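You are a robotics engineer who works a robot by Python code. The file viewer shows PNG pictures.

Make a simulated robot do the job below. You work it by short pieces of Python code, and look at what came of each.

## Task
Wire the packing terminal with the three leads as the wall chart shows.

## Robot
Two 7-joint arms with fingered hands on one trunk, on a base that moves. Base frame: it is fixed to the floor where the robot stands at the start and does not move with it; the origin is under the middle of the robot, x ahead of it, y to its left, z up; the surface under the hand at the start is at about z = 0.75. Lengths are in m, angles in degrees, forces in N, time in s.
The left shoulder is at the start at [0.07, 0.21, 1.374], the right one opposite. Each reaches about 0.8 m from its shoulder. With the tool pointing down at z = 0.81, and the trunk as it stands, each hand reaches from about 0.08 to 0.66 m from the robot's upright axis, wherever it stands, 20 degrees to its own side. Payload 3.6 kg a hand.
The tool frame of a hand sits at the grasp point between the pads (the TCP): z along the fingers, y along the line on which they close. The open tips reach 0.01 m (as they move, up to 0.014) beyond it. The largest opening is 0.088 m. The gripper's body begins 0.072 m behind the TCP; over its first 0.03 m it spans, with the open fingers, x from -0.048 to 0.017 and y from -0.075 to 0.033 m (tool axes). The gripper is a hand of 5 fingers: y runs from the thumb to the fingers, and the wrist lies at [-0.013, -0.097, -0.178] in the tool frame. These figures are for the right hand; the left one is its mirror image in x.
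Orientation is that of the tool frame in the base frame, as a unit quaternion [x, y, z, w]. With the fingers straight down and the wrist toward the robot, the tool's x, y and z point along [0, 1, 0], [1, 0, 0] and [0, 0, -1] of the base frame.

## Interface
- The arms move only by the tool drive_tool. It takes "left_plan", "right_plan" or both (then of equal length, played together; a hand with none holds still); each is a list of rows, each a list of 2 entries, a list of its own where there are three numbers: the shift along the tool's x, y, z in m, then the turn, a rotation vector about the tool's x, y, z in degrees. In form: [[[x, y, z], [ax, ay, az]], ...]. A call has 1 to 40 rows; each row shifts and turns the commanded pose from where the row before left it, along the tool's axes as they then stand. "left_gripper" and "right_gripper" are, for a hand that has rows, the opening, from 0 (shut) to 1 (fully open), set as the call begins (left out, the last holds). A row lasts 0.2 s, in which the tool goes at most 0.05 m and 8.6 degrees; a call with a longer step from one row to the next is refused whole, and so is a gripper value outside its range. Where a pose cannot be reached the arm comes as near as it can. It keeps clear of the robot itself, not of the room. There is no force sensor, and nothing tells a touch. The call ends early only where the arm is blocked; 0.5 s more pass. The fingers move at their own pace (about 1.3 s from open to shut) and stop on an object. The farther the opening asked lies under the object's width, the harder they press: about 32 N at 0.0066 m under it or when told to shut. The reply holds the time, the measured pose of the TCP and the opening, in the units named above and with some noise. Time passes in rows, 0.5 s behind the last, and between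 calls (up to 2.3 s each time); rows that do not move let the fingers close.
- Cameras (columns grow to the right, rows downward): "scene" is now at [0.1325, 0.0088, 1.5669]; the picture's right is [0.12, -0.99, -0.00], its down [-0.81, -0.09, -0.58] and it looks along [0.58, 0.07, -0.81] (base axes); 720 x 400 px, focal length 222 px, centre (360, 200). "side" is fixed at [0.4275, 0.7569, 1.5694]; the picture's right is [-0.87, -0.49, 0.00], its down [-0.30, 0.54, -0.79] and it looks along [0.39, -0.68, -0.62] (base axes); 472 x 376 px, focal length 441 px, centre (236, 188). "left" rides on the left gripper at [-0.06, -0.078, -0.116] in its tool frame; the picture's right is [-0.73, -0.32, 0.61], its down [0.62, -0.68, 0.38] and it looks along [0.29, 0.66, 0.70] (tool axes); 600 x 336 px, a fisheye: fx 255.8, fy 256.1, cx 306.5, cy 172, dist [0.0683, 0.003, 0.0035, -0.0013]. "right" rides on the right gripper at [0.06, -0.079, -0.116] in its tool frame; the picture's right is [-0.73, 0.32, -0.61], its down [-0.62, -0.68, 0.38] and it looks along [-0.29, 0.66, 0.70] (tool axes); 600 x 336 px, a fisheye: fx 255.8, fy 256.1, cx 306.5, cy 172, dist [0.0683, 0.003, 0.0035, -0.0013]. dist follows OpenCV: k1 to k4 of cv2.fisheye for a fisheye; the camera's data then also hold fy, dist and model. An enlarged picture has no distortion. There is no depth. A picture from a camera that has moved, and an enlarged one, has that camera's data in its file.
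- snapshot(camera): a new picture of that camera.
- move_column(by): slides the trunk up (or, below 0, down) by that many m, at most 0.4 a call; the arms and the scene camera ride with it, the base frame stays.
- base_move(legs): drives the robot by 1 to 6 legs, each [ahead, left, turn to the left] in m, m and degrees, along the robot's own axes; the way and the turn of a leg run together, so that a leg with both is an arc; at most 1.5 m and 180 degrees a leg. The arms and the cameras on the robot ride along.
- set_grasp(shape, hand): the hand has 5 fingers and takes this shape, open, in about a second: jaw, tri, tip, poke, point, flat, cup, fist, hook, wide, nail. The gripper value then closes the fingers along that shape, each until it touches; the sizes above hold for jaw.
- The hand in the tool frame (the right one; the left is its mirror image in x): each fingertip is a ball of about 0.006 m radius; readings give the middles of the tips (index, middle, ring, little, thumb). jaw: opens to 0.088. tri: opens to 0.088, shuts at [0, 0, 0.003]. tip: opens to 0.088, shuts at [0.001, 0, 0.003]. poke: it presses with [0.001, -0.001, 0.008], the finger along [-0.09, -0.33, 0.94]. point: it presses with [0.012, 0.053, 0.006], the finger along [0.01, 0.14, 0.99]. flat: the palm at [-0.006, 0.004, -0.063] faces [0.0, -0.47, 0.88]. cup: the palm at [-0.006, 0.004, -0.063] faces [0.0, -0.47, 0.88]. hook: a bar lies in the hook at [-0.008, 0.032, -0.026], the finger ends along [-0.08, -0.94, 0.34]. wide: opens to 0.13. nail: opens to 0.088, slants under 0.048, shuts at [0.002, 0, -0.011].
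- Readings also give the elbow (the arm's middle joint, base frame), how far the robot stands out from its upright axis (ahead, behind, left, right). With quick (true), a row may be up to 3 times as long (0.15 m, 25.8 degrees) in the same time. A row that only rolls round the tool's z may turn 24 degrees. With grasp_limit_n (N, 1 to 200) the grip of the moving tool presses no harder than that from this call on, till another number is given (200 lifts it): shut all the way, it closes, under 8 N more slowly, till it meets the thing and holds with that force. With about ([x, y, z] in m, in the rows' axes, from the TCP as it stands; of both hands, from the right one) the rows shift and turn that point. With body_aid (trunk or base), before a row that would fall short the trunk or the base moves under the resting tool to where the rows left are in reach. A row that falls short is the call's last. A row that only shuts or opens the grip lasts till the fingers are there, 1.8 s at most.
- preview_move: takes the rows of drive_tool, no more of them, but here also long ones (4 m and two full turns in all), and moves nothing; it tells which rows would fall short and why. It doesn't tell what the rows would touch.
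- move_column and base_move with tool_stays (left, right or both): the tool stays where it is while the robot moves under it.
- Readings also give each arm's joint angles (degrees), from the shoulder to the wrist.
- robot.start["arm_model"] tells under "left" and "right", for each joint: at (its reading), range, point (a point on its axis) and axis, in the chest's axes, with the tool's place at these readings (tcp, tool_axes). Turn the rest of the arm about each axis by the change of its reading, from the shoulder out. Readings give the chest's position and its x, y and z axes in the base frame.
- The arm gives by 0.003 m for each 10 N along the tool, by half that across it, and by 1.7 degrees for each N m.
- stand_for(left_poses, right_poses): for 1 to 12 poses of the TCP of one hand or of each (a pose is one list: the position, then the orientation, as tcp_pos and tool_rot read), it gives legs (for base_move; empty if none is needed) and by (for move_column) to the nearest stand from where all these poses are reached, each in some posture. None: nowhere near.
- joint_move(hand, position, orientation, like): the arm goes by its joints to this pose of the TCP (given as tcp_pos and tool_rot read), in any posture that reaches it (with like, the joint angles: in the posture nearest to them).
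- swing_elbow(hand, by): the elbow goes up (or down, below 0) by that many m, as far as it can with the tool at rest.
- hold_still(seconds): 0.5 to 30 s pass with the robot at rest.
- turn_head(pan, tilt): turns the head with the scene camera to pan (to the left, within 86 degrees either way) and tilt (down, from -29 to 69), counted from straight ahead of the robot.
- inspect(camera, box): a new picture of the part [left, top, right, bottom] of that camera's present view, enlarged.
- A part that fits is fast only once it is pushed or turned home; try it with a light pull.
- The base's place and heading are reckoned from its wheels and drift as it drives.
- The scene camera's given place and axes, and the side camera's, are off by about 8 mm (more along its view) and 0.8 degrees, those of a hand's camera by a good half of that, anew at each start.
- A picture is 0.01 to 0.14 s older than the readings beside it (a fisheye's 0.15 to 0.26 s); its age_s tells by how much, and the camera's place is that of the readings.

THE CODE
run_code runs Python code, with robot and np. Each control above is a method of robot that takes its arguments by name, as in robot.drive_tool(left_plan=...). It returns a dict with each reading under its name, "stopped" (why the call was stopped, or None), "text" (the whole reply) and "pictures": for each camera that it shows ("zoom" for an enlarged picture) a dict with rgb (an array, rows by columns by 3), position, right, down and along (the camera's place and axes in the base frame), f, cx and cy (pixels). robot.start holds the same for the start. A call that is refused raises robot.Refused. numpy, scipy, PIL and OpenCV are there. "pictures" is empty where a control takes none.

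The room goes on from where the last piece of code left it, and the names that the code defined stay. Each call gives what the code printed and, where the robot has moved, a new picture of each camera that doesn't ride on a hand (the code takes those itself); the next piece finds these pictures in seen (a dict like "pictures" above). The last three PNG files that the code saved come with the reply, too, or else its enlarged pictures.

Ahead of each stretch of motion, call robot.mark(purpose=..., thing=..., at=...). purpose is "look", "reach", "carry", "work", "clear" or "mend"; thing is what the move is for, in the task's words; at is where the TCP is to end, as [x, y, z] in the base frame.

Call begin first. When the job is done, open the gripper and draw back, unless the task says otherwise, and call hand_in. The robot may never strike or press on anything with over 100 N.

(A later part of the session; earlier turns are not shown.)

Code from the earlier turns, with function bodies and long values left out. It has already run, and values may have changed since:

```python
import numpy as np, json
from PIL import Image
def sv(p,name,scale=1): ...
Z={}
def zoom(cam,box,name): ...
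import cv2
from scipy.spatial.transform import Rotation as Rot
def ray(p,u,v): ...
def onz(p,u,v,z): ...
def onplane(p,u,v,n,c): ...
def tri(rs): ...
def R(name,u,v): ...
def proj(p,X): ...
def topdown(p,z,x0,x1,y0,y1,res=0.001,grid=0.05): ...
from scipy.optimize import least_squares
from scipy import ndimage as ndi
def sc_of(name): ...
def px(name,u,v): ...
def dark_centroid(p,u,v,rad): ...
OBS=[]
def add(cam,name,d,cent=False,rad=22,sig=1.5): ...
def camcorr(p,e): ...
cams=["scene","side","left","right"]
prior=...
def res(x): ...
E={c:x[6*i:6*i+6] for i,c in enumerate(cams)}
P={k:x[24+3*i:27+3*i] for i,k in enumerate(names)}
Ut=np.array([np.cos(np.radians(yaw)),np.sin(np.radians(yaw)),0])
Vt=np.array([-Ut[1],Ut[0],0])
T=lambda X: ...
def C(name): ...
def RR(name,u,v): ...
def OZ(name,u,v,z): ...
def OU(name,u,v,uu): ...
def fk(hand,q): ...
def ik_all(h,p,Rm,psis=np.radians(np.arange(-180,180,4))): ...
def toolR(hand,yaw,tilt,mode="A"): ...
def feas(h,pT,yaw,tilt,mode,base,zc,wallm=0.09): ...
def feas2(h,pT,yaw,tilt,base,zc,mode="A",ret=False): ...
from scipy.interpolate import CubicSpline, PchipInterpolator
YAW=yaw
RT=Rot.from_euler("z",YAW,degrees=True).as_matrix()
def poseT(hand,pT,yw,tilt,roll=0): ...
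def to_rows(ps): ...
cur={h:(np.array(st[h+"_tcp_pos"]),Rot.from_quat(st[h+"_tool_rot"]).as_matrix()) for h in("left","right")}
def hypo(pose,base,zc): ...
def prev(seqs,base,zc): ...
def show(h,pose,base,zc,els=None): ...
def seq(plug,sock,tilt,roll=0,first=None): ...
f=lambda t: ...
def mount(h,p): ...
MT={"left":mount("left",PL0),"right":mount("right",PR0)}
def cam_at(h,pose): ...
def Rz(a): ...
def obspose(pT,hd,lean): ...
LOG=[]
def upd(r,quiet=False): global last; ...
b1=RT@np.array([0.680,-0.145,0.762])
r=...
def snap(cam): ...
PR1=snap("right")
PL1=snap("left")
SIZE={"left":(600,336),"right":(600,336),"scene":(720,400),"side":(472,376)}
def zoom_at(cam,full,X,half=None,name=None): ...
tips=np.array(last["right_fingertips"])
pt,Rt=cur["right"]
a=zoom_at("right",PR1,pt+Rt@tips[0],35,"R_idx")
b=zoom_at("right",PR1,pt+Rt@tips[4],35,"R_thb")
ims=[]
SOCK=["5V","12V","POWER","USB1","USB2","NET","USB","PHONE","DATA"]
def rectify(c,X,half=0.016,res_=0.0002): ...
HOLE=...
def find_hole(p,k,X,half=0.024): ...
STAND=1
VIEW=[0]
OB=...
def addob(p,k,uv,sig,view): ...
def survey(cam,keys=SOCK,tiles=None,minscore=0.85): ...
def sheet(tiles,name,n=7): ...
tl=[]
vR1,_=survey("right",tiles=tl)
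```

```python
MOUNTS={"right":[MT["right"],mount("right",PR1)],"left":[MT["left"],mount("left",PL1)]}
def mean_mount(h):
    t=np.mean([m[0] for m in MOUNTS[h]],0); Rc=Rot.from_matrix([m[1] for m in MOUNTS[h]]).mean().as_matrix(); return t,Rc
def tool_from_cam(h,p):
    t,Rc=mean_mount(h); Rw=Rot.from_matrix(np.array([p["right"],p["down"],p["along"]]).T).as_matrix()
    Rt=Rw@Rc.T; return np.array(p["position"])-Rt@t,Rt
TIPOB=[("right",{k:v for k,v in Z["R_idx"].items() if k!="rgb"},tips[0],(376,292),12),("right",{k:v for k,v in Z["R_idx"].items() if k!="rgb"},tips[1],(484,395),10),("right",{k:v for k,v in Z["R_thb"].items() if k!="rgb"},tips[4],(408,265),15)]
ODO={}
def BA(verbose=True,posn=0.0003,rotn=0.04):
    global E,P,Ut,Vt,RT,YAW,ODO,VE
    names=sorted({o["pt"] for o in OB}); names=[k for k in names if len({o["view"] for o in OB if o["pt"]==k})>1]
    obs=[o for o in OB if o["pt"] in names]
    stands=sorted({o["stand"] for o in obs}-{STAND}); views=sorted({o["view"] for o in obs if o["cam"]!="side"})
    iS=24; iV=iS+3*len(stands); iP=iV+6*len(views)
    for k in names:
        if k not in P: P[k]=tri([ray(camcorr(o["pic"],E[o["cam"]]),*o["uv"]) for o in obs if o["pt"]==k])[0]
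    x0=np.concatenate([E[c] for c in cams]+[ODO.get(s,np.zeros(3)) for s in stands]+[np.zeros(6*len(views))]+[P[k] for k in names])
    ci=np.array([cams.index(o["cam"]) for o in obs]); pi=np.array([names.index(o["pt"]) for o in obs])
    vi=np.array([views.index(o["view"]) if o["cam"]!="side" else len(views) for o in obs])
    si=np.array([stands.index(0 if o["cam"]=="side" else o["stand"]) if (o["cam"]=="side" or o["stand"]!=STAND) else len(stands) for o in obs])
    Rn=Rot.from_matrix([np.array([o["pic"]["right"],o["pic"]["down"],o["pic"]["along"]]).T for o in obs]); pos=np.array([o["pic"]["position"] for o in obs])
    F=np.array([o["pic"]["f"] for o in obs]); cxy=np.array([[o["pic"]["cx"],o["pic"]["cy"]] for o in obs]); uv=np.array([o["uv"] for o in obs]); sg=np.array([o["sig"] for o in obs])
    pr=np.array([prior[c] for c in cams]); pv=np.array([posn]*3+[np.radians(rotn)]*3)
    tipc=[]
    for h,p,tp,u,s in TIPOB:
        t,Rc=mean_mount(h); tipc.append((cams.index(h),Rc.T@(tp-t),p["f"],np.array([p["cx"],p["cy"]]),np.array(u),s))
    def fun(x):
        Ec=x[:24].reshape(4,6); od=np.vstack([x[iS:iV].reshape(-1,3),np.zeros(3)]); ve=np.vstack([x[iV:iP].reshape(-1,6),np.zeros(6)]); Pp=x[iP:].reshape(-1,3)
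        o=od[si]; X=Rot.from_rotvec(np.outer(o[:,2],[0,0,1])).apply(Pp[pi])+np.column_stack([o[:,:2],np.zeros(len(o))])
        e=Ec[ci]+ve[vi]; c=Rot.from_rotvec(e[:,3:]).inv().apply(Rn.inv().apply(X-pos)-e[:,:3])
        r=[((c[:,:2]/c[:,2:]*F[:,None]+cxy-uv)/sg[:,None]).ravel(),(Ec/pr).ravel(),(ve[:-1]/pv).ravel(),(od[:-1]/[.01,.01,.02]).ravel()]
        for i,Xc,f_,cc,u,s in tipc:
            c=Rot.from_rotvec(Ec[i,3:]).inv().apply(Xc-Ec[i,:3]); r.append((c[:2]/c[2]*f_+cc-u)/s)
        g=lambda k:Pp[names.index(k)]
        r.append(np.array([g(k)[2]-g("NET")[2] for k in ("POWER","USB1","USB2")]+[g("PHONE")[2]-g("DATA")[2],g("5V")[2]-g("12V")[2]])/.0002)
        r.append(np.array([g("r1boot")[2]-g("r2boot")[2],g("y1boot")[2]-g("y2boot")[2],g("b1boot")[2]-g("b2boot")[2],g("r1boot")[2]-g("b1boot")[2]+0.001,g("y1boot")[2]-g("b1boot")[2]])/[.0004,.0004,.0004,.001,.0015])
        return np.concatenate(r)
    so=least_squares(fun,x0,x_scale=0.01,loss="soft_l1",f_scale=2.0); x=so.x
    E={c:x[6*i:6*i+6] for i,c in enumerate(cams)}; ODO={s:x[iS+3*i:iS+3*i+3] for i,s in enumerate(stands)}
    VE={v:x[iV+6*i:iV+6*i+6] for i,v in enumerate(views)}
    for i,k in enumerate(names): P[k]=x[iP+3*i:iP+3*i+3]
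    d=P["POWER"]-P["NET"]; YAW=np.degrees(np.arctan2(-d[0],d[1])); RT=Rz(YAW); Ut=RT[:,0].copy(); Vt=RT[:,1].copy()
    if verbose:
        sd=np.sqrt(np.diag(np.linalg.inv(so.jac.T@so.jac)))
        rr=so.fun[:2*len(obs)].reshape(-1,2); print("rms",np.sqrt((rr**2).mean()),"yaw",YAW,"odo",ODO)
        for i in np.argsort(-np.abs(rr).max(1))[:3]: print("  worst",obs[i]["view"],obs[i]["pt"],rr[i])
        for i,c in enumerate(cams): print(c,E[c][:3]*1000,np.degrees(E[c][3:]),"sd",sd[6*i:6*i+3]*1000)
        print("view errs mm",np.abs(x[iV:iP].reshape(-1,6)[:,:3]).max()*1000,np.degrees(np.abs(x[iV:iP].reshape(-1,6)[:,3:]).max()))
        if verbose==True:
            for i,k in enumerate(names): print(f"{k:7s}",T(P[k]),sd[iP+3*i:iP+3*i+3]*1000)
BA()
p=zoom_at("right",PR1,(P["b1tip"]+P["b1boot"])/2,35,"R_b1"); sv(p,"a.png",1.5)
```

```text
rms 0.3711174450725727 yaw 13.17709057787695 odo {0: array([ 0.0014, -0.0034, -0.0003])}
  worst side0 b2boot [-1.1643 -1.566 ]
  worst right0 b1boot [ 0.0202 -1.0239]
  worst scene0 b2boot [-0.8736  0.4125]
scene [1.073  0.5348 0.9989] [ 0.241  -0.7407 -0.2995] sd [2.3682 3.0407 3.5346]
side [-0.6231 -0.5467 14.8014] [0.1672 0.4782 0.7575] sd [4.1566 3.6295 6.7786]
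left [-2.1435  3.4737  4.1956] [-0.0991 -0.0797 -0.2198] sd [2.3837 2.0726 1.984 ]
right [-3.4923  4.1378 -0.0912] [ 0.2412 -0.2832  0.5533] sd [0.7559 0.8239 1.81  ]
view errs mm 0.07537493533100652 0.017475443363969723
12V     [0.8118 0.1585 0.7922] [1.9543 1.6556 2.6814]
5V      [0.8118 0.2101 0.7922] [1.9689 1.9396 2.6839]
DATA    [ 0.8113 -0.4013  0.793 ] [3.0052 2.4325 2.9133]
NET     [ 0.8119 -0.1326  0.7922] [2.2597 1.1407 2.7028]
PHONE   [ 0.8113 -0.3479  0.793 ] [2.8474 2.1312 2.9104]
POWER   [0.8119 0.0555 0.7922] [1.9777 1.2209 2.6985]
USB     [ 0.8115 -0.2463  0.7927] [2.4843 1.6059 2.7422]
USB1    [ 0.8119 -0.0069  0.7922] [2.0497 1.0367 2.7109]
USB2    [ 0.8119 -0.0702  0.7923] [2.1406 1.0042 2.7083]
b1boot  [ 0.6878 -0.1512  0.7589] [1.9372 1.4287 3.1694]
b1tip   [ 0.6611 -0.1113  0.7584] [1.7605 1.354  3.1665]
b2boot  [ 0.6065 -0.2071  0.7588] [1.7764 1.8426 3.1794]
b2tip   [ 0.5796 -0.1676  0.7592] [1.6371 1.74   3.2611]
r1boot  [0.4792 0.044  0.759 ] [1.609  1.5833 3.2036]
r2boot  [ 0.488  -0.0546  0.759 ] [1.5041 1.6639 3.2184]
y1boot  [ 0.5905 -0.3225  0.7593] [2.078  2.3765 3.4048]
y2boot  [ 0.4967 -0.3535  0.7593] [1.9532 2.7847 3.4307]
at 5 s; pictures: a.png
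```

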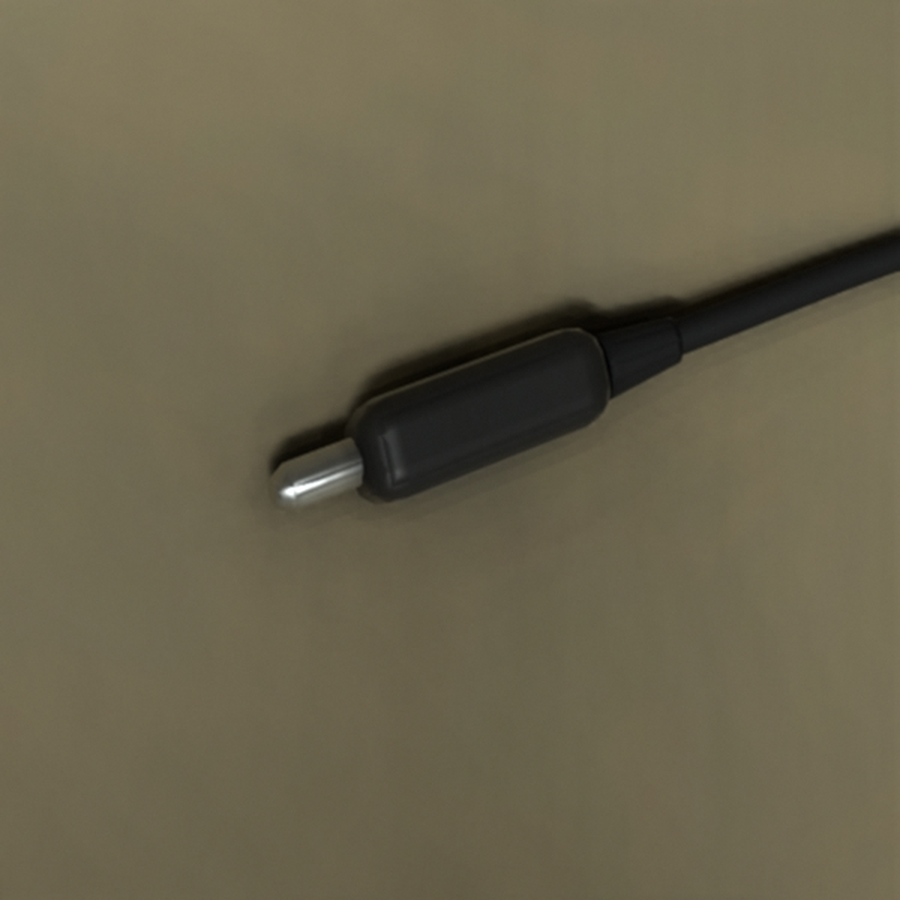

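```python
def addman(name,d,view,sig=2.0):
    for k,(u,v) in d.items(): addob(Z[name],k,px(name,u,v),sig,view)
addman("R_b1",{"b1tip":(276,490),"b1boot":(682,340)},vR1,3)
BA(False)
from scipy.spatial.transform import Slerp
def path(start,vias,vmax=0.04,wmax=7.5,acc=0.4,n=None):
    ps=[start]+list(vias)
    Pp=np.array([p for p,_ in ps]); Rs=Rot.from_matrix([r for _,r in ps])
    seg=[max(np.linalg.norm(Pp[i+1]-Pp[i])/vmax,np.degrees((Rs[i].inv()*Rs[i+1]).magnitude())/wmax,1e-3) for i in range(len(ps)-1)]
    t=np.r_[0,np.cumsum(seg)]; tt=np.linspace(0,t[-1],600)
    pos=PchipInterpolator(t,Pp)(tt) if len(ps)>2 else Pp[0]+np.outer(tt/t[-1],Pp[1]-Pp[0])
    q=Rs.as_quat()
    for i in range(1,len(q)):
        if q[i]@q[i-1]<0: q[i]=-q[i]
    rs=Rot.from_quat(PchipInterpolator(t,q)(tt)) if len(ps)>2 else Slerp(t,Rs)(tt)
    ds=np.maximum(np.linalg.norm(np.diff(pos,axis=0),axis=1)/vmax,np.degrees((rs[:-1].inv()*rs[1:]).magnitude())/wmax)+1e-9
    s=np.r_[0,np.cumsum(ds)]
    def prof(N): 
        k=np.arange(N); return np.minimum(1,np.minimum((k+1)*acc,(N-k)*acc*0.8))
    if n is None:
        n=1
        while prof(n).sum()<s[-1]: n+=1
    w=np.r_[0,np.cumsum(prof(n))]; w=w/w[-1]*s[-1]; tk=np.clip(np.interp(w,s,tt),0,t[-1])
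    pk=np.column_stack([np.interp(tk,tt,pos[:,i]) for i in range(3)]); rk=Slerp(tt,rs)(tk).as_matrix()
    return list(zip(pk,rk))
FULL={}
def refresh(hands=("left","right")):
    for h in hands:
        p=snap(h); FULL[h]=p
        MOUNTS[h].append(mount(h,p)); est[h]=tool_from_cam(h,p)
est={}
for h,p in (("right",PR1),("left",PL1)): est[h]=tool_from_cam(h,p)
def pv(**kw):
    t=robot.preview_move(**kw)["text"]; return t.split("\nright fingertips")[0].split("\nleft fingertips")[0]
def go(right=None,left=None,grip=None,check=True,hold=0,**kw):
    pk={k:kw.pop(k) for k in ("vmax","wmax","acc") if k in kw}
    pl={}
    if right: pl["right"]=path(est["right"],right,**pk)
    if left: pl["left"]=path(est["left"],left,**pk)
    n=max(len(p) for p in pl.values())-1
    for h,v in (("right",right),("left",left)):
        if v and len(pl[h])-1<n: pl[h]=path(est[h],v,n=n,**pk)
    a={h+"_plan":to_rows(p)+[[[0,0,0],[0,0,0]]]*hold for h,p in pl.items()}
    if check:
        t=pv(**a)
        if not t.startswith("every"): print("NOT RUN:",n,t); return None
    if grip is not None: a["right_gripper"]=grip
    r=upd(robot.drive_tool(**a,**kw)); refresh()
    for h,v in (("right",right),("left",left)):
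        if v: print(h,"rows",n,"err mm (table axes)",T(est[h][0]-v[-1][0])*1000,"deg",Rot.from_matrix(est[h][1]@v[-1][1].T).as_rotvec(degrees=True))
    return r
def plug_pose(k):
    a,b=T(P[k+"tip"]),T(P[k+"boot"]); d=a-b; return a,np.degrees(np.arctan2(d[1],d[0]))
tipT,yw=plug_pose("b1"); print(tipT,yw)
n_=np.array([np.cos(np.radians(yw)),np.sin(np.radians(yw)),0]); g=tipT-0.028*n_
TILT=12
hov=poseT("right",(g[0],g[1],0.815),yw,TILT)
obsL=obspose((0.68,0.42,0.85),-50,35)
robot.mark(purpose="reach",thing="black lead's first plug",at=hov[0].tolist())
r=go(right=[hov],left=[obspose((0.72,0.39,0.96),-35,20),obsL],grip=0.36)
if r: print(r["right_fingertips"],r["left_joint angles"],r["right_elbow"])
```

```text
[ 0.6607 -0.1109  0.7585] 124.01136980943483
t 8.6 stopped None | R [ 0.6769 -0.1332  0.8148] w 0.0319 [20.3, 42.1, -29.9, 63.2, 89.7, -56.3, -58.8] | L [0.6794 0.4195 0.8505] chest [0.2047, 0.3282, 1.314]
right rows 10 err mm (table axes) [-0.1965  1.1826 -0.001 ] deg [ 0.0099 -0.0753 -0.0758]
left rows 10 err mm (table axes) [ 0.4365 -0.6911  1.1062] deg [-0.0116 -0.084  -0.0861]
[[0.0073, 0.0214, 0.0047], [-0.0077, 0.0218, 0.0034], [-0.0212, -0.0061, -0.0473], [-0.0296, -0.0068, -0.0518], [0.0002, -0.0233, 0.0021]] [3.5, 65.2, -64.3, 99.8, -120.1, -28.3, 164.9] [0.386, -0.0773, 1.1016]
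at 9 s; pictures: scene, side
```

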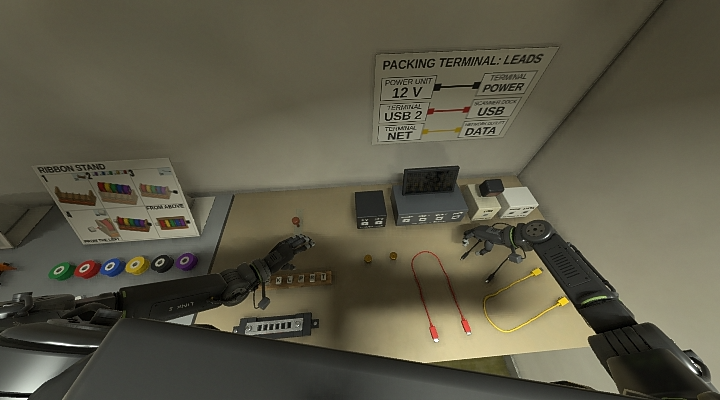

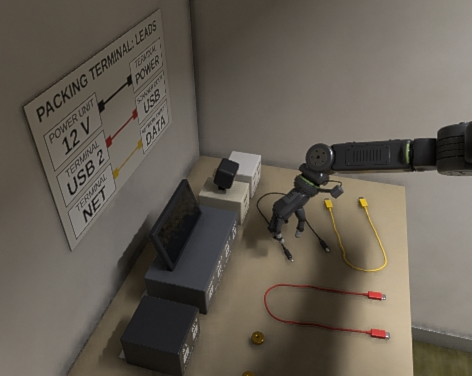

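```python
tl=[]; vR,fR=survey("right",tiles=tl); vL,fL=survey("left",tiles=tl); vS,fS=survey("scene",tiles=tl); sheet(tl,"holes.png",9)
Image.fromarray(np.hstack([fR["rgb"],fL["rgb"]])).save("both.png")
a=zoom_at("right",fR,(P["b1tip"]+P["b1boot"])/2,45,"R_b1b"); b=zoom_at("left",fL,(P["b1tip"]+P["b1boot"])/2,25,"L_b1b")
def markpts(p,pts,col=(255,0,0)):
    im=p["rgb"].copy(); c=camcorr(p,E[p["cam"]])
    for X in pts:
        u,v=proj(c,X)[0]
        if abs(u)<5000 and abs(v)<5000: cv2.drawMarker(im,(int(round(u)),int(round(v))),col,cv2.MARKER_CROSS,9,1)
    return im
Image.fromarray(np.hstack([markpts(a,[P["b1tip"],P["b1boot"]]),markpts(b,[P["b1tip"],P["b1boot"]])])).save("a.png")
print([np.round(m[0]*1000,1) for m in MOUNTS["right"]]); print([np.round(m[0]*1000,1) for m in MOUNTS["left"]])
```

```text
right3 12V:0.98/0.84 POWER:0.98/0.83 USB1:0.99/0.90 USB2:0.45/0.34 X NET:0.32/0.70 X USB:0.34/0.73 X
left4 5V:0.98/0.85 12V:0.98/0.86 POWER:0.98/0.85 USB1:0.99/0.93 USB2:0.98/0.93 NET:0.97/0.89 USB:0.98/0.94 PHONE:0.97/0.89 DATA:0.97/0.88
scene5 5V:0.97/0.84 12V:0.97/0.84 POWER:0.97/0.84 USB1:0.98/0.91 USB2:0.98/0.91 NET:0.97/0.87 USB:0.98/0.89 PHONE:0.97/0.91 DATA:0.97/0.90
[array([  60.7,  -79.8, -117.2]), array([  58.8,  -79.6, -117.4]), array([  60.9,  -80.4, -117.2])]
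[array([ -61.7,  -77.8, -117.7]), array([ -61.8,  -77.7, -117.4]), array([ -60.7,  -76.8, -117.3])]
at 9 s; pictures: holes.png, both.png, a.png
```

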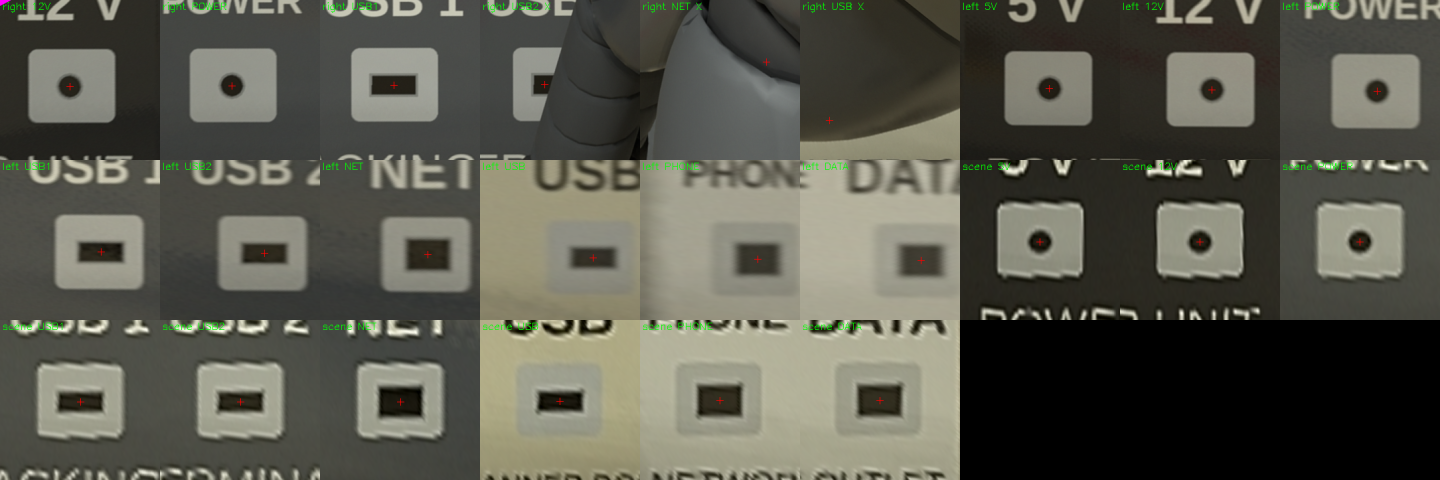

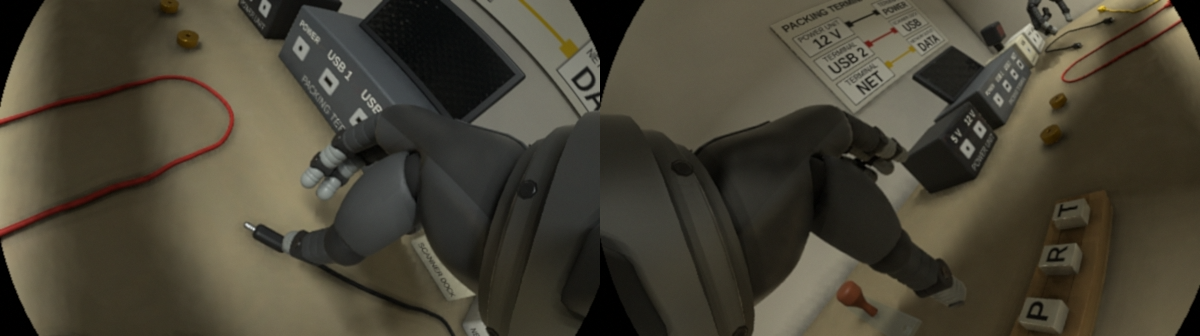

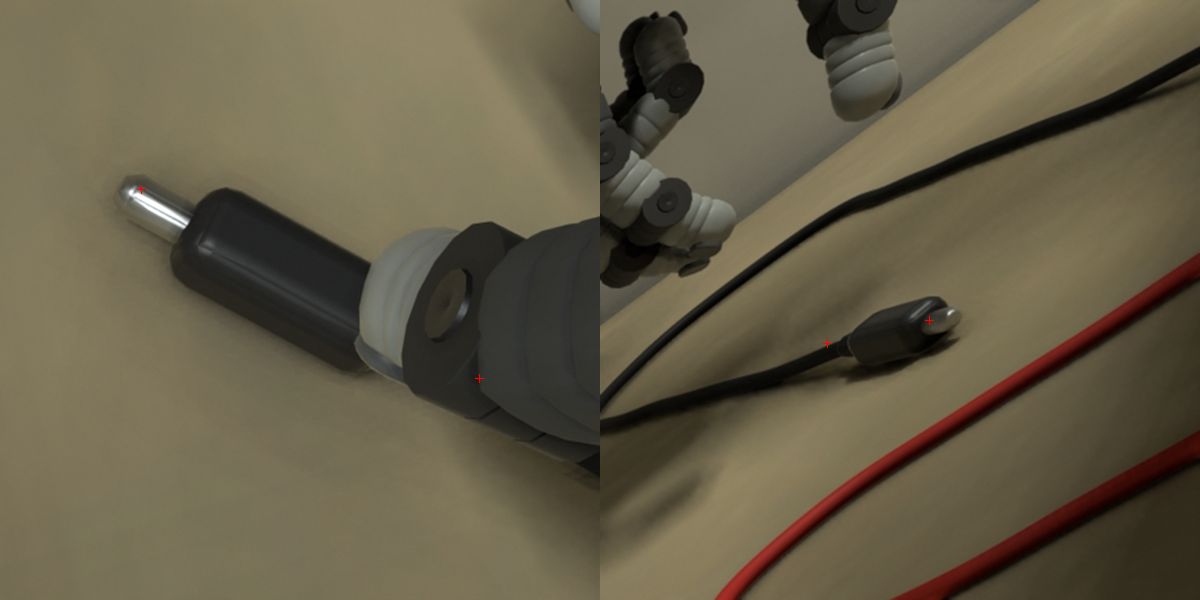

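```python
addob(Z["R_b1b"],"b1tip",(122,189),4,vR); addob(Z["L_b1b"],"b1tip",(355,316),3,vL)
BA()
for v,e in VE.items(): print(v,e[:3]*1000,np.degrees(e[3:]))
```

```text
rms 0.3529479951361962 yaw 13.20994219452496 odo {0: array([ 0.0037, -0.0012,  0.0003])}
  worst side0 b2boot [-1.223  -1.5885]
  worst side0 b1tip [1.3384 0.6448]
  worst left0 b1tip [0.2071 1.0494]
scene [-1.0268  2.3918 -4.3995] [ 0.3629 -0.7636 -0.32  ] sd [1.4878 2.5957 1.9521]
side [-1.3444  0.1648  7.0614] [0.1581 0.3686 0.8201] sd [3.5792 3.432  3.2283]
left [-3.4196  6.2153  2.8408] [ 0.0372 -0.3352 -0.3187] sd [1.2616 1.2645 1.2715]
right [-2.895   4.8817 -1.8135] [ 0.318  -0.3366  0.5866] sd [0.6109 0.6704 0.9577]
view errs mm 0.24331674204022732 0.027669420404512212
12V     [0.8114 0.1601 0.7917] [0.6231 0.855  0.8926]
5V      [0.8113 0.212  0.7918] [0.6816 0.9197 0.8916]
DATA    [ 0.8115 -0.4041  0.7915] [1.0026 0.8905 0.962 ]
NET     [ 0.8115 -0.133   0.7916] [0.612  0.6434 0.8716]
PHONE   [ 0.8115 -0.3503  0.7915] [0.9269 0.8201 0.9576]
POWER   [0.8115 0.0564 0.7917] [0.557  0.7283 0.872 ]
USB     [ 0.8115 -0.2476  0.7915] [0.766  0.7148 0.934 ]
USB1    [ 0.8116 -0.0065  0.7916] [0.5468 0.6638 0.8627]
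USB2    [ 0.8115 -0.0702  0.7916] [0.5794 0.6404 0.8811]
b1boot  [ 0.6869 -0.1519  0.7574] [0.7767 0.7316 1.1696]
b1tip   [ 0.6591 -0.1112  0.7572] [0.6287 0.6465 1.0426]
b2boot  [ 0.6048 -0.2079  0.7573] [0.9522 0.8773 1.2022]
b2tip   [ 0.5777 -0.1681  0.7576] [0.9154 0.8524 1.4454]
r1boot  [0.4767 0.0449 0.7573] [0.8891 1.014  1.2736]
r2boot  [ 0.4855 -0.0544  0.7573] [0.8496 0.9698 1.3016]
y1boot  [ 0.5886 -0.3244  0.7574] [1.1166 0.8612 1.4396]
y2boot  [ 0.494  -0.3556  0.7574] [1.1222 0.9803 1.4744]
left0 [ 0.0936  0.0921 -0.018 ] [-0.0125  0.0167  0.0125]
left4 [-0.1248 -0.048   0.0279] [ 0.013  -0.021  -0.0164]
right0 [ 0.1227 -0.1368 -0.0363] [0.0228 0.0107 0.0189]
right1 [-0.2433  0.1578 -0.1852] [-0.0089 -0.0246 -0.0277]
right3 [0.2016 0.1609 0.1562] [-0.0165  0.016   0.0141]
scene0 [-0.014   0.0291  0.0217] [-0.0032 -0.008  -0.0019]
scene2 [ 0.0012 -0.0149 -0.0163] [ 0.0036  0.0019 -0.0021]
scene5 [ 0.0091 -0.0058 -0.0101] [0.0011 0.0032 0.0026]
at 9 s; pictures: none, as the robot has not moved
```

```python
TILT=10; ZG=0.7620; BACK=0.0275
def grasp_pose(tipT,yw,z=None,back=None,tilt=None):
    n_=np.array([np.cos(np.radians(yw)),np.sin(np.radians(yw)),0]); g=tipT-(back or BACK)*n_
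    return poseT("right",(g[0],g[1],z or ZG),yw,tilt or TILT)
tipT,yw=plug_pose("b1"); print(tipT,yw)
gp=grasp_pose(tipT,yw)
robot.mark(purpose="reach",thing="black lead's first plug",at=gp[0].tolist())
r=go(right=[gp],vmax=0.02)
print(r["right_fingertips"])
def look(X,name,halfR=55,halfL=22,pts=(),third=None):
    a=zoom_at("right",FULL["right"],X,halfR,"R_"+name); b=zoom_at("left",FULL["left"],X,halfL,"L_"+name)
    ims=[markpts(p,pts) for p in (a,b) if p is not None]
    Image.fromarray(np.hstack(ims)).save("a.png"); return a,b
a,b=look(gp[0],"g1",pts=[P["b1tip"],P["b1boot"]])
```

```text
[ 0.6591 -0.1112  0.7572] 124.32241077039535
t 9.9 stopped None | R [ 0.6737 -0.1343  0.7631] w 0.0319 [22.2, 35.1, -29.6, 49.3, 90.0, -53.8, -70.9] | L [0.6799 0.4191 0.8504] chest [0.2049, 0.3283, 1.314]
right rows 5 err mm (table axes) [-1.4821  0.2963  0.2023] deg [0.0949 0.3731 0.1952]
[[0.0073, 0.0214, 0.0047], [-0.0077, 0.0218, 0.0034], [-0.0212, -0.0061, -0.0473], [-0.0296, -0.0068, -0.0518], [0.0002, -0.0233, 0.0021]]
at 10 s; pictures: scene, side, a.png
```

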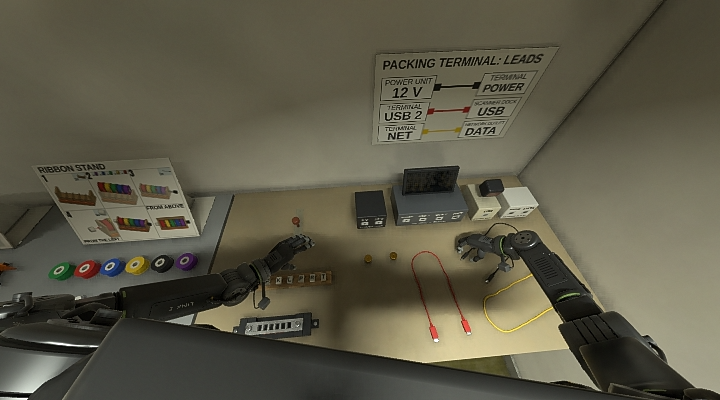

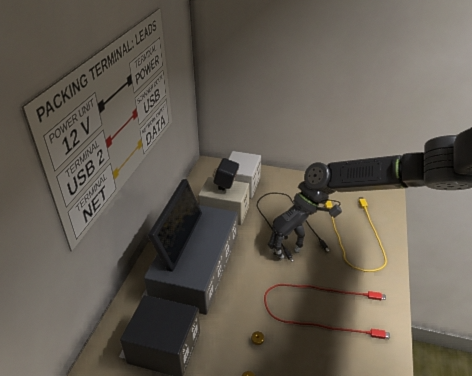

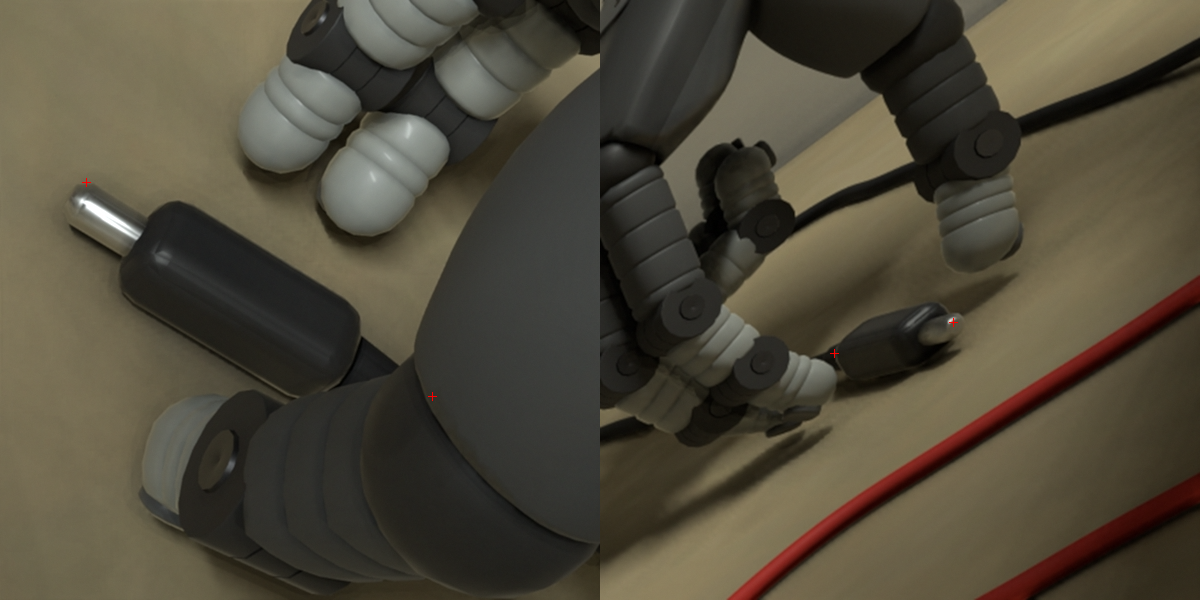

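```python
p0=FULL["right"]; print(p0["position"],p0["age_s"])
p1=snap("right"); print(p1["position"],p1["age_s"],p1["along"]-p0["along"])
FULL["right"]=p1; FULL["left"]=snap("left")
a0=a
a,b=look(gp[0],"g1",pts=[P["b1tip"],P["b1boot"]])
sh=cv2.phaseCorrelate(a0["rgb"][100:330,0:220].mean(-1),a["rgb"][100:330,0:220].mean(-1)); print(sh,a["cx"]-a0["cx"],a["cy"]-a0["cy"])
```

```text
[ 0.604  -0.0095  0.8883] 0.219
[ 0.604  -0.0095  0.8883] 0.219 [0. 0. 0.]
((0.507760762115808, -0.007484384150316714), 1.020416049200389) 0.0 0.0
at 10 s; pictures: a.png
```

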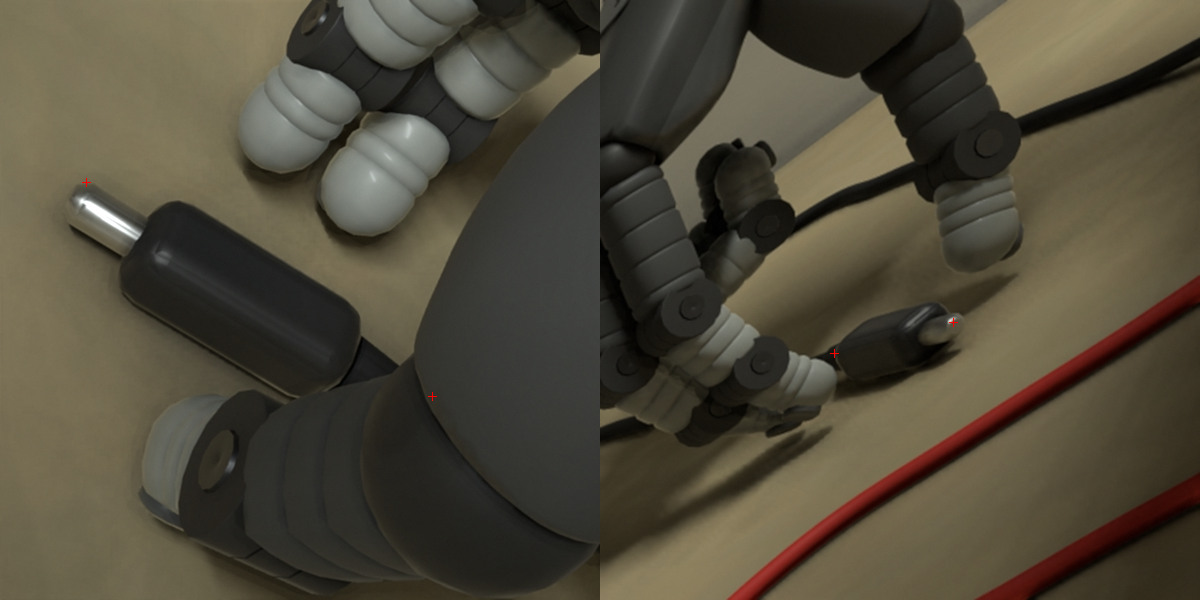

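```python
def ring(c,X,r):
    d=X-c["position"]; d=d/np.linalg.norm(d); e1=np.cross(d,[0,0,1]); e1/=np.linalg.norm(e1); e2=np.cross(d,e1)
    an=np.linspace(0,2*np.pi,40); return proj(c,X+r*(np.outer(np.cos(an),e1)+np.outer(np.sin(an),e2)))
def draw(p,balls=(),lines=(),pts=(),scale=1.0):
    im=cv2.resize(p["rgb"],None,fx=scale,fy=scale,interpolation=cv2.INTER_CUBIC); c=camcorr(p,E[p["cam"]])
    S=lambda uv:np.round(((np.clip(uv,-9000,9000)+0.5)*scale-0.5)*16).astype(np.int32)
    for X,r in balls: cv2.polylines(im,[S(ring(c,X,r))],True,(255,60,60),1,cv2.LINE_AA,4)
    for L in lines: cv2.polylines(im,[S(proj(c,np.array(L)))],False,(0,255,255),1,cv2.LINE_AA,4)
    for X in pts:
        u,v=S(proj(c,X)[0])//16; cv2.drawMarker(im,(int(u),int(v)),(0,255,0),cv2.MARKER_CROSS,9,1)
    return im
def boxlines(tip,Rp,x0,x1,w,h):
    c=lambda x,y,z:tip+Rp@np.array([x,y*w/2,z*h/2]); L=[]
    for x in (x0,x1): L.append([c(x,1,1),c(x,1,-1),c(x,-1,-1),c(x,-1,1),c(x,1,1)])
    for y,z in ((1,1),(1,-1),(-1,1),(-1,-1)): L.append([c(x0,y,z),c(x1,y,z)])
    return L
def tipballs():
    pt,Rt=est["right"]; return [(pt+Rt@np.array(last["right_fingertips"][i]),0.006) for i in (0,1,4)]
Rp=RT@Rz(yw); L=boxlines(P["b1tip"],Rp,-0.010,-0.040,0.012,0.012)
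b=zoom_at("left",FULL["left"],gp[0],15,"L_g1")
Image.fromarray(np.hstack([draw(a,tipballs(),L,[P["b1tip"]],1.2),draw(b,tipballs(),L,[P["b1tip"]],1.2)])).save("a.png")
c=zoom_at("side",snap("side"),gp[0],22,"side_g1"); Image.fromarray(draw(c,tipballs(),L,[P["b1tip"]],1.8)).save("b.png")
print([np.round(m[0]*1000,1) for m in MOUNTS["right"]]); print([np.round(m[0]*1000,1) for m in MOUNTS["left"]])
```

```text
[array([  60.7,  -79.8, -117.2]), array([  58.8,  -79.6, -117.4]), array([  60.9,  -80.4, -117.2]), array([  60.6,  -80.4, -115.9])]
[array([ -61.7,  -77.8, -117.7]), array([ -61.8,  -77.7, -117.4]), array([ -60.7,  -76.8, -117.3]), array([ -60.7,  -76.8, -117.3])]
at 10 s; pictures: a.png, b.png
```

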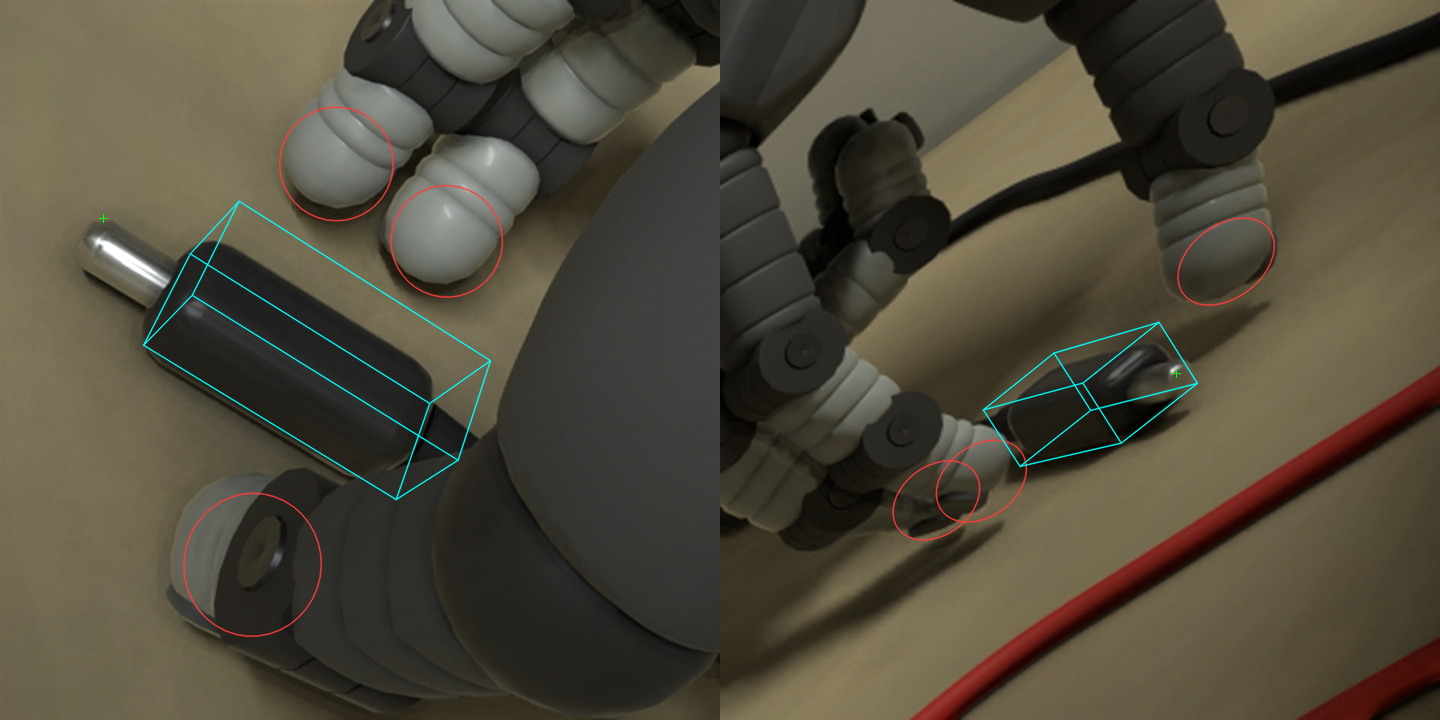

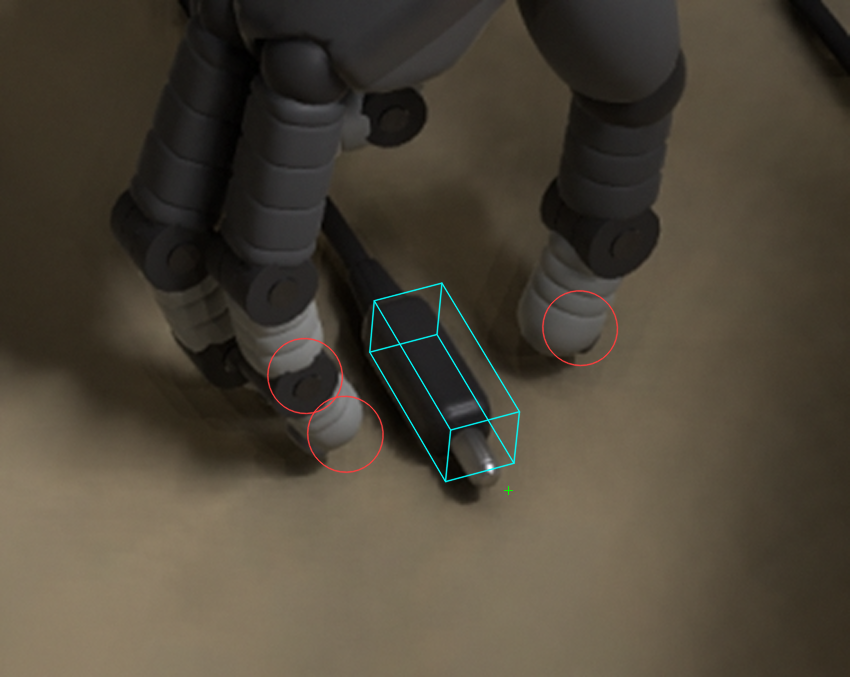

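```python
print(fL["position"],FULL["left"]["position"],fL["along"],FULL["left"]["along"])
for l in LOG: print(l["t"],l["left_tcp_pos"],l["left_tool_rot"],l["right_tcp_pos"],l["right_tool_rot"],l["chest position"])
# FK from joints
def fk_world(l,h):
    tcp,Rm,_,_=fk(h,l[h+"_joint angles"]); Cx=np.array(l["chest axes"]).T
    return np.array(l["chest position"])+Cx@tcp,Cx@Rm
for l in LOG: print([ (np.array(l[h+"_tcp_pos"])-fk_world(l,h)[0])*1000 for h in ("left","right")])
lb=zoom_at("left",FULL["left"],P["POWER"]); print(find_hole(lb,"POWER",P["POWER"])[0]-[lb["cx"],lb["cy"]],lb["f"])
o=[o for o in OB if o["view"]==vL and o["pt"]=="POWER"][0]; print(np.array(o["uv"])-[o["pic"]["cx"],o["pic"]["cy"]],o["pic"]["f"])
tl=[]; vR,fR=survey("right",tiles=tl)
addob(a,"b1tip",(76,197),4,vR)
BA(2)
for v,e in VE.items(): print(v,e[:3]*1000,np.degrees(e[3:]))
print(T(P["b1tip"]),T(P["POWER"]))
```

```text
[0.4255 0.5928 0.9027] [0.4256 0.5929 0.9026] [ 0.9233 -0.3318 -0.1932] [ 0.9233 -0.3318 -0.1933]
2.9 [0.7455, 0.5008, 1.095] [0.699, 0.715, -0.002, -0.001] [0.7007, 0.0564, 1.0379] [0.7, 0.714, -0.001, -0.002] [0.2066, 0.3302, 1.3744]
4.3 [0.7436, 0.5001, 1.0348] [0.699, 0.715, -0.001, -0.001] [0.7, 0.0539, 0.9782] [0.7, 0.714, 0.0, -0.001] [0.2057, 0.328, 1.3146]
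5.2 [0.7438, 0.5, 1.0344] [0.699, 0.715, -0.001, -0.001] [0.7004, 0.0563, 0.9777] [0.7, 0.714, 0.0, -0.001] [0.2059, 0.328, 1.3146]
8.6 [0.566, 0.5633, 0.8505] [0.853, 0.427, 0.134, 0.269] [0.6894, 0.0245, 0.8148] [0.363, 0.926, 0.038, -0.097] [0.2047, 0.3282, 1.314]
9.9 [0.5661, 0.5634, 0.8504] [0.853, 0.427, 0.134, 0.269] [0.6866, 0.0232, 0.7631] [0.36, 0.929, 0.03, -0.084] [0.2049, 0.3283, 1.314]
[array([ 3.2707, -0.4057, -0.3201]), array([ 1.6965, -1.1527, -0.8932])]
[array([ 1.6515,  0.7642, -1.9586]), array([ 2.4029, -1.0326, -1.6817])]
[array([ 1.9049,  0.1409, -1.2026]), array([ 1.7659,  0.3768, -1.9433])]
[array([ 2.1455,  0.2797, -0.456 ]), array([ 2.5252,  1.1523, -2.19  ])]
[array([ 1.3952,  0.0678, -0.8879]), array([ 2.3051, -0.8446, -0.8877])]
[ 531.0941 -415.0132] 1391.3
[ 533.5878 -417.7291] 1398.9
right6 POWER:0.98/0.83 USB1:0.99/0.90 USB2:0.98/0.90 NET:0.64/0.95 X USB:0.29/0.63 X PHONE:0.08/0.56 X
rms 0.3769564819020846 yaw 13.294718493540627 odo {0: array([ 0.0038,  0.0008, -0.    ])}
  worst side0 b2boot [-1.1775 -1.5763]
  worst side0 b1tip [1.2926 0.5466]
  worst right3 b1tip [ 1.2186 -0.5216]
scene [-1.7074  2.3606 -8.7906] [ 0.3574 -0.8188 -0.3919] sd [1.4922 2.615  1.9407]
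side [-2.2788  0.4682  0.8108] [0.1484 0.3326 0.734 ] sd [3.6259 3.4425 3.1811]
left [-3.8483  7.9513  1.0752] [ 0.0545 -0.4092 -0.3795] sd [1.2773 1.2637 1.2727]
right [-2.4624  4.9791 -3.2668] [ 0.3667 -0.3004  0.5177] sd [0.6229 0.661  0.9587]
view errs mm 1.193359378626983 0.09673625573400275
left0 [-0.0992  0.0172  0.0328] [-0.0038 -0.0169 -0.0007]
left4 [ 0.0658  0.0307 -0.029 ] [ 0.0045  0.0121 -0.0037]
right0 [ 0.1035 -0.0032 -0.0562] [0.0062 0.0017 0.012 ]
right1 [-0.3207  0.1991  0.0642] [-0.012  -0.028  -0.0262]
right3 [-0.2431  0.8127  0.5155] [-0.0834 -0.0247 -0.002 ]
right6 [ 1.1934 -0.9183 -0.8023] [0.0967 0.0725 0.0211]
scene0 [ 0.0343  0.0582 -0.0129] [-0.0116  0.0071 -0.0011]
scene2 [-0.0226 -0.0292  0.0026] [ 0.0078 -0.0061 -0.0034]
scene5 [-0.0178 -0.0206  0.0015] [ 0.0053 -0.004   0.0028]
[ 0.6588 -0.1129  0.7564] [0.812  0.0558 0.7909]
at 10 s; pictures: 274_zoom.png, 275_zoom.png, 276_zoom.png
```

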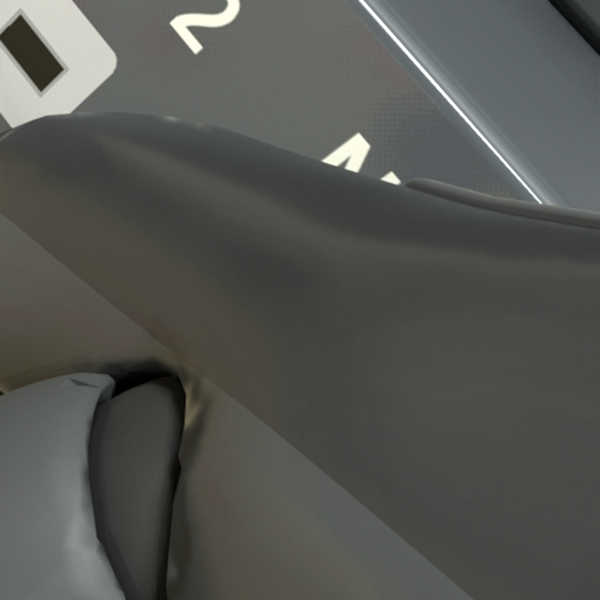

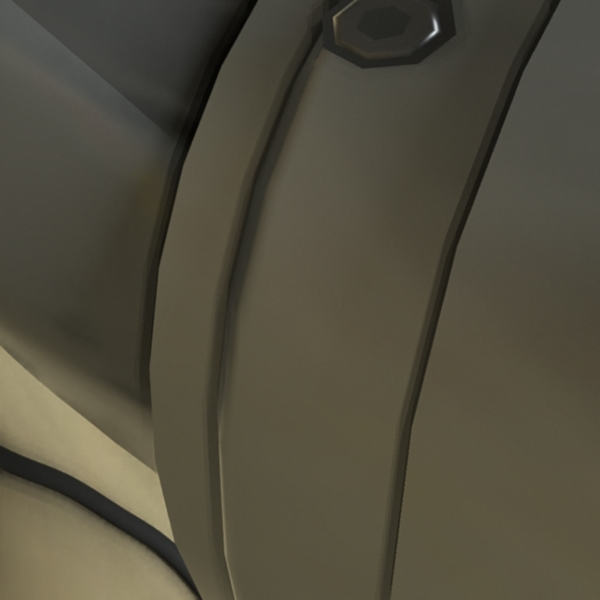

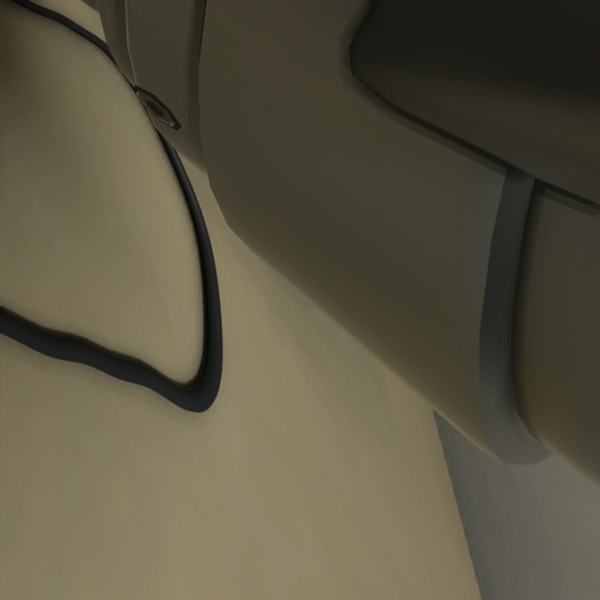

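```python
OB[:]=[o for o in OB if o["view"]!=vR]
BA(False)
robot.mark(purpose="reach",thing="black lead's first plug",at=gp[0].tolist())
ZR=[[0,0,0],[0,0,0]]
r=upd(robot.drive_tool(right_plan=[ZR],right_gripper=0.0)); refresh()
print(r["right_fingertips"],T(est["right"][0]))
tl=[]; vR,fR=survey("right",["POWER","USB1","USB2"],tiles=tl)
for o in OB:
    if o["view"]==vR: print(o["pt"],proj(camcorr(o["pic"],E["right"]),P[o["pt"]])[0]-o["uv"],o["pic"]["f"])
def views(X,name,lines=(),pts=(),hR=55,hL=15,balls=True):
    a=zoom_at("right",FULL["right"],X,hR,"R_"+name); b=zoom_at("left",FULL["left"],X,hL,"L_"+name)
    B=tipballs() if balls else ()
    Image.fromarray(np.hstack([draw(p,B,lines,pts,1.2) for p in (a,b) if p is not None])).save("a.png"); return a,b
a,b=views(gp[0],"g1c",L,[P["b1tip"]])
```

```text
t 11.5 stopped None | R [ 0.6736 -0.1346  0.7632] w 0.004 [22.2, 35.2, -29.7, 49.4, 89.9, -53.7, -70.8] | L [0.6799 0.419  0.8505] chest [0.2049, 0.3282, 1.314]
[[0.0068, 0.006, 0.0045], [-0.0054, 0.0075, 0.0037], [-0.0207, -0.0064, -0.0487], [-0.0304, -0.0075, -0.0537], [-0.0003, -0.0106, 0.0024]] [ 0.6731 -0.134   0.7624]
right7 POWER:0.98/0.83 USB1:0.99/0.90 USB2:0.99/0.90
POWER [ 6.0533 -4.5616] 1477.6
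USB1 [ 5.7685 -4.1294] 1285.7
USB2 [ 6.1836 -5.035 ] 1383.9
at 12 s; pictures: scene, side, a.png
```

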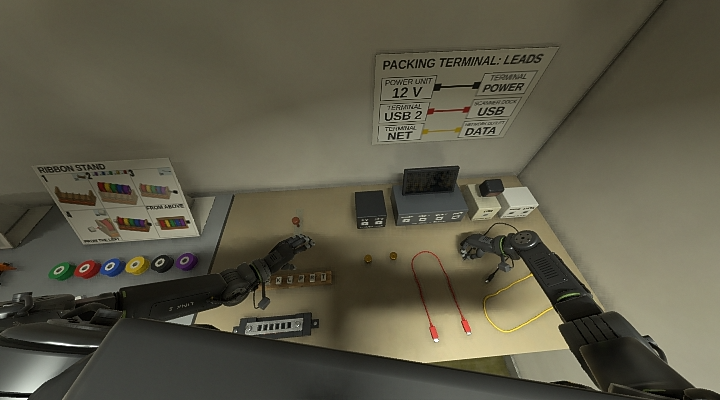

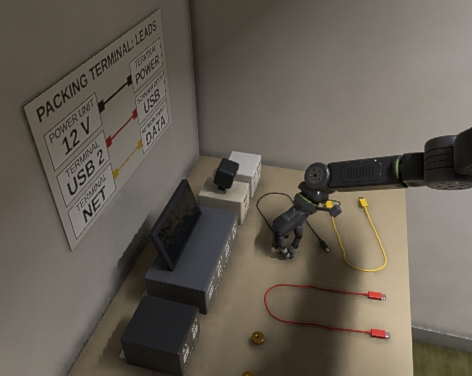

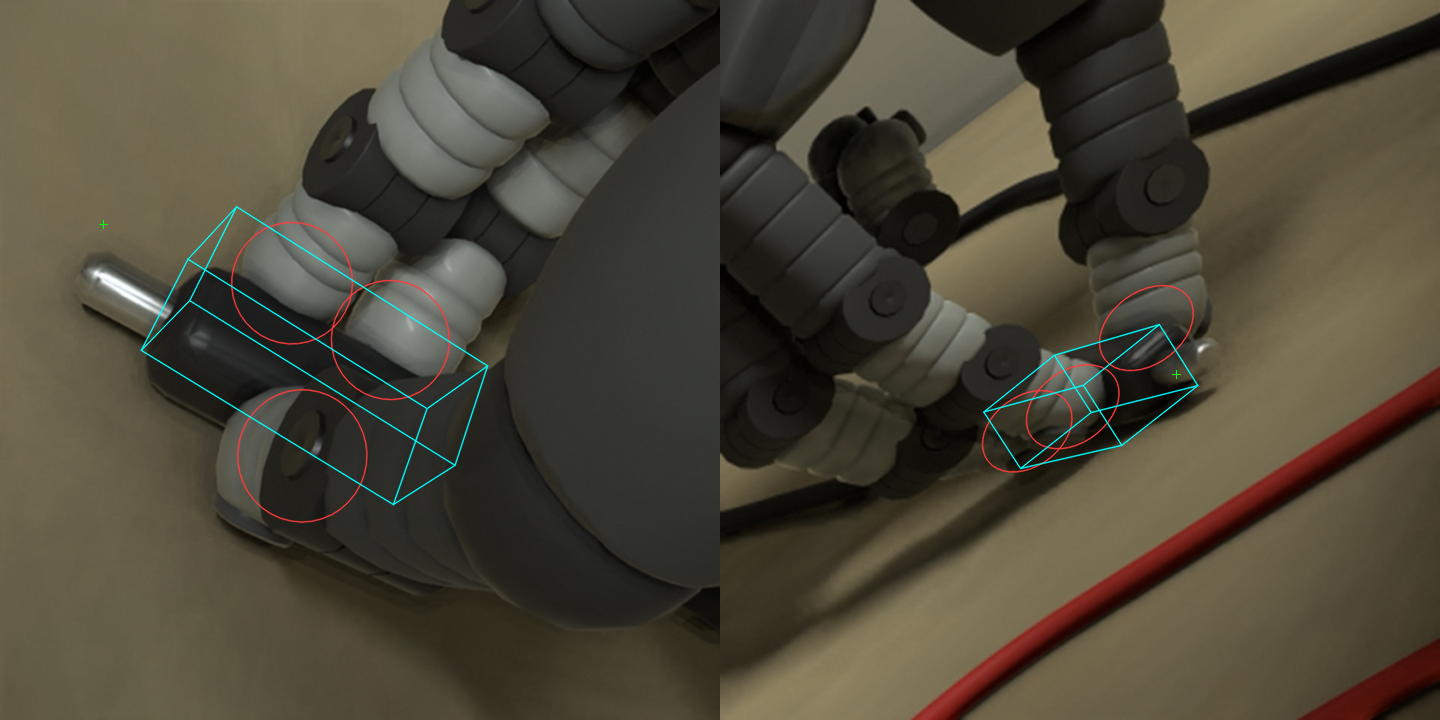

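```python
c=zoom_at("side",snap("side"),gp[0],20,"side_g1"); d=zoom_at("scene",snap("scene"),gp[0],14,"scene_g1")
b=zoom_at("left",FULL["left"],gp[0],12,"L_g1")
def enh(im,g=0.6): return (255*(im/255.)**g).astype(np.uint8)
ims=[cv2.resize(enh(p["rgb"]),None,fx=560/p["rgb"].shape[0],fy=560/p["rgb"].shape[0],interpolation=cv2.INTER_CUBIC) for p in (c,b)]
Image.fromarray(np.hstack(ims)).save("a.png"); Image.fromarray(enh(d["rgb"])).save("b.png")
```

```text
at 12 s; pictures: a.png, b.png
```

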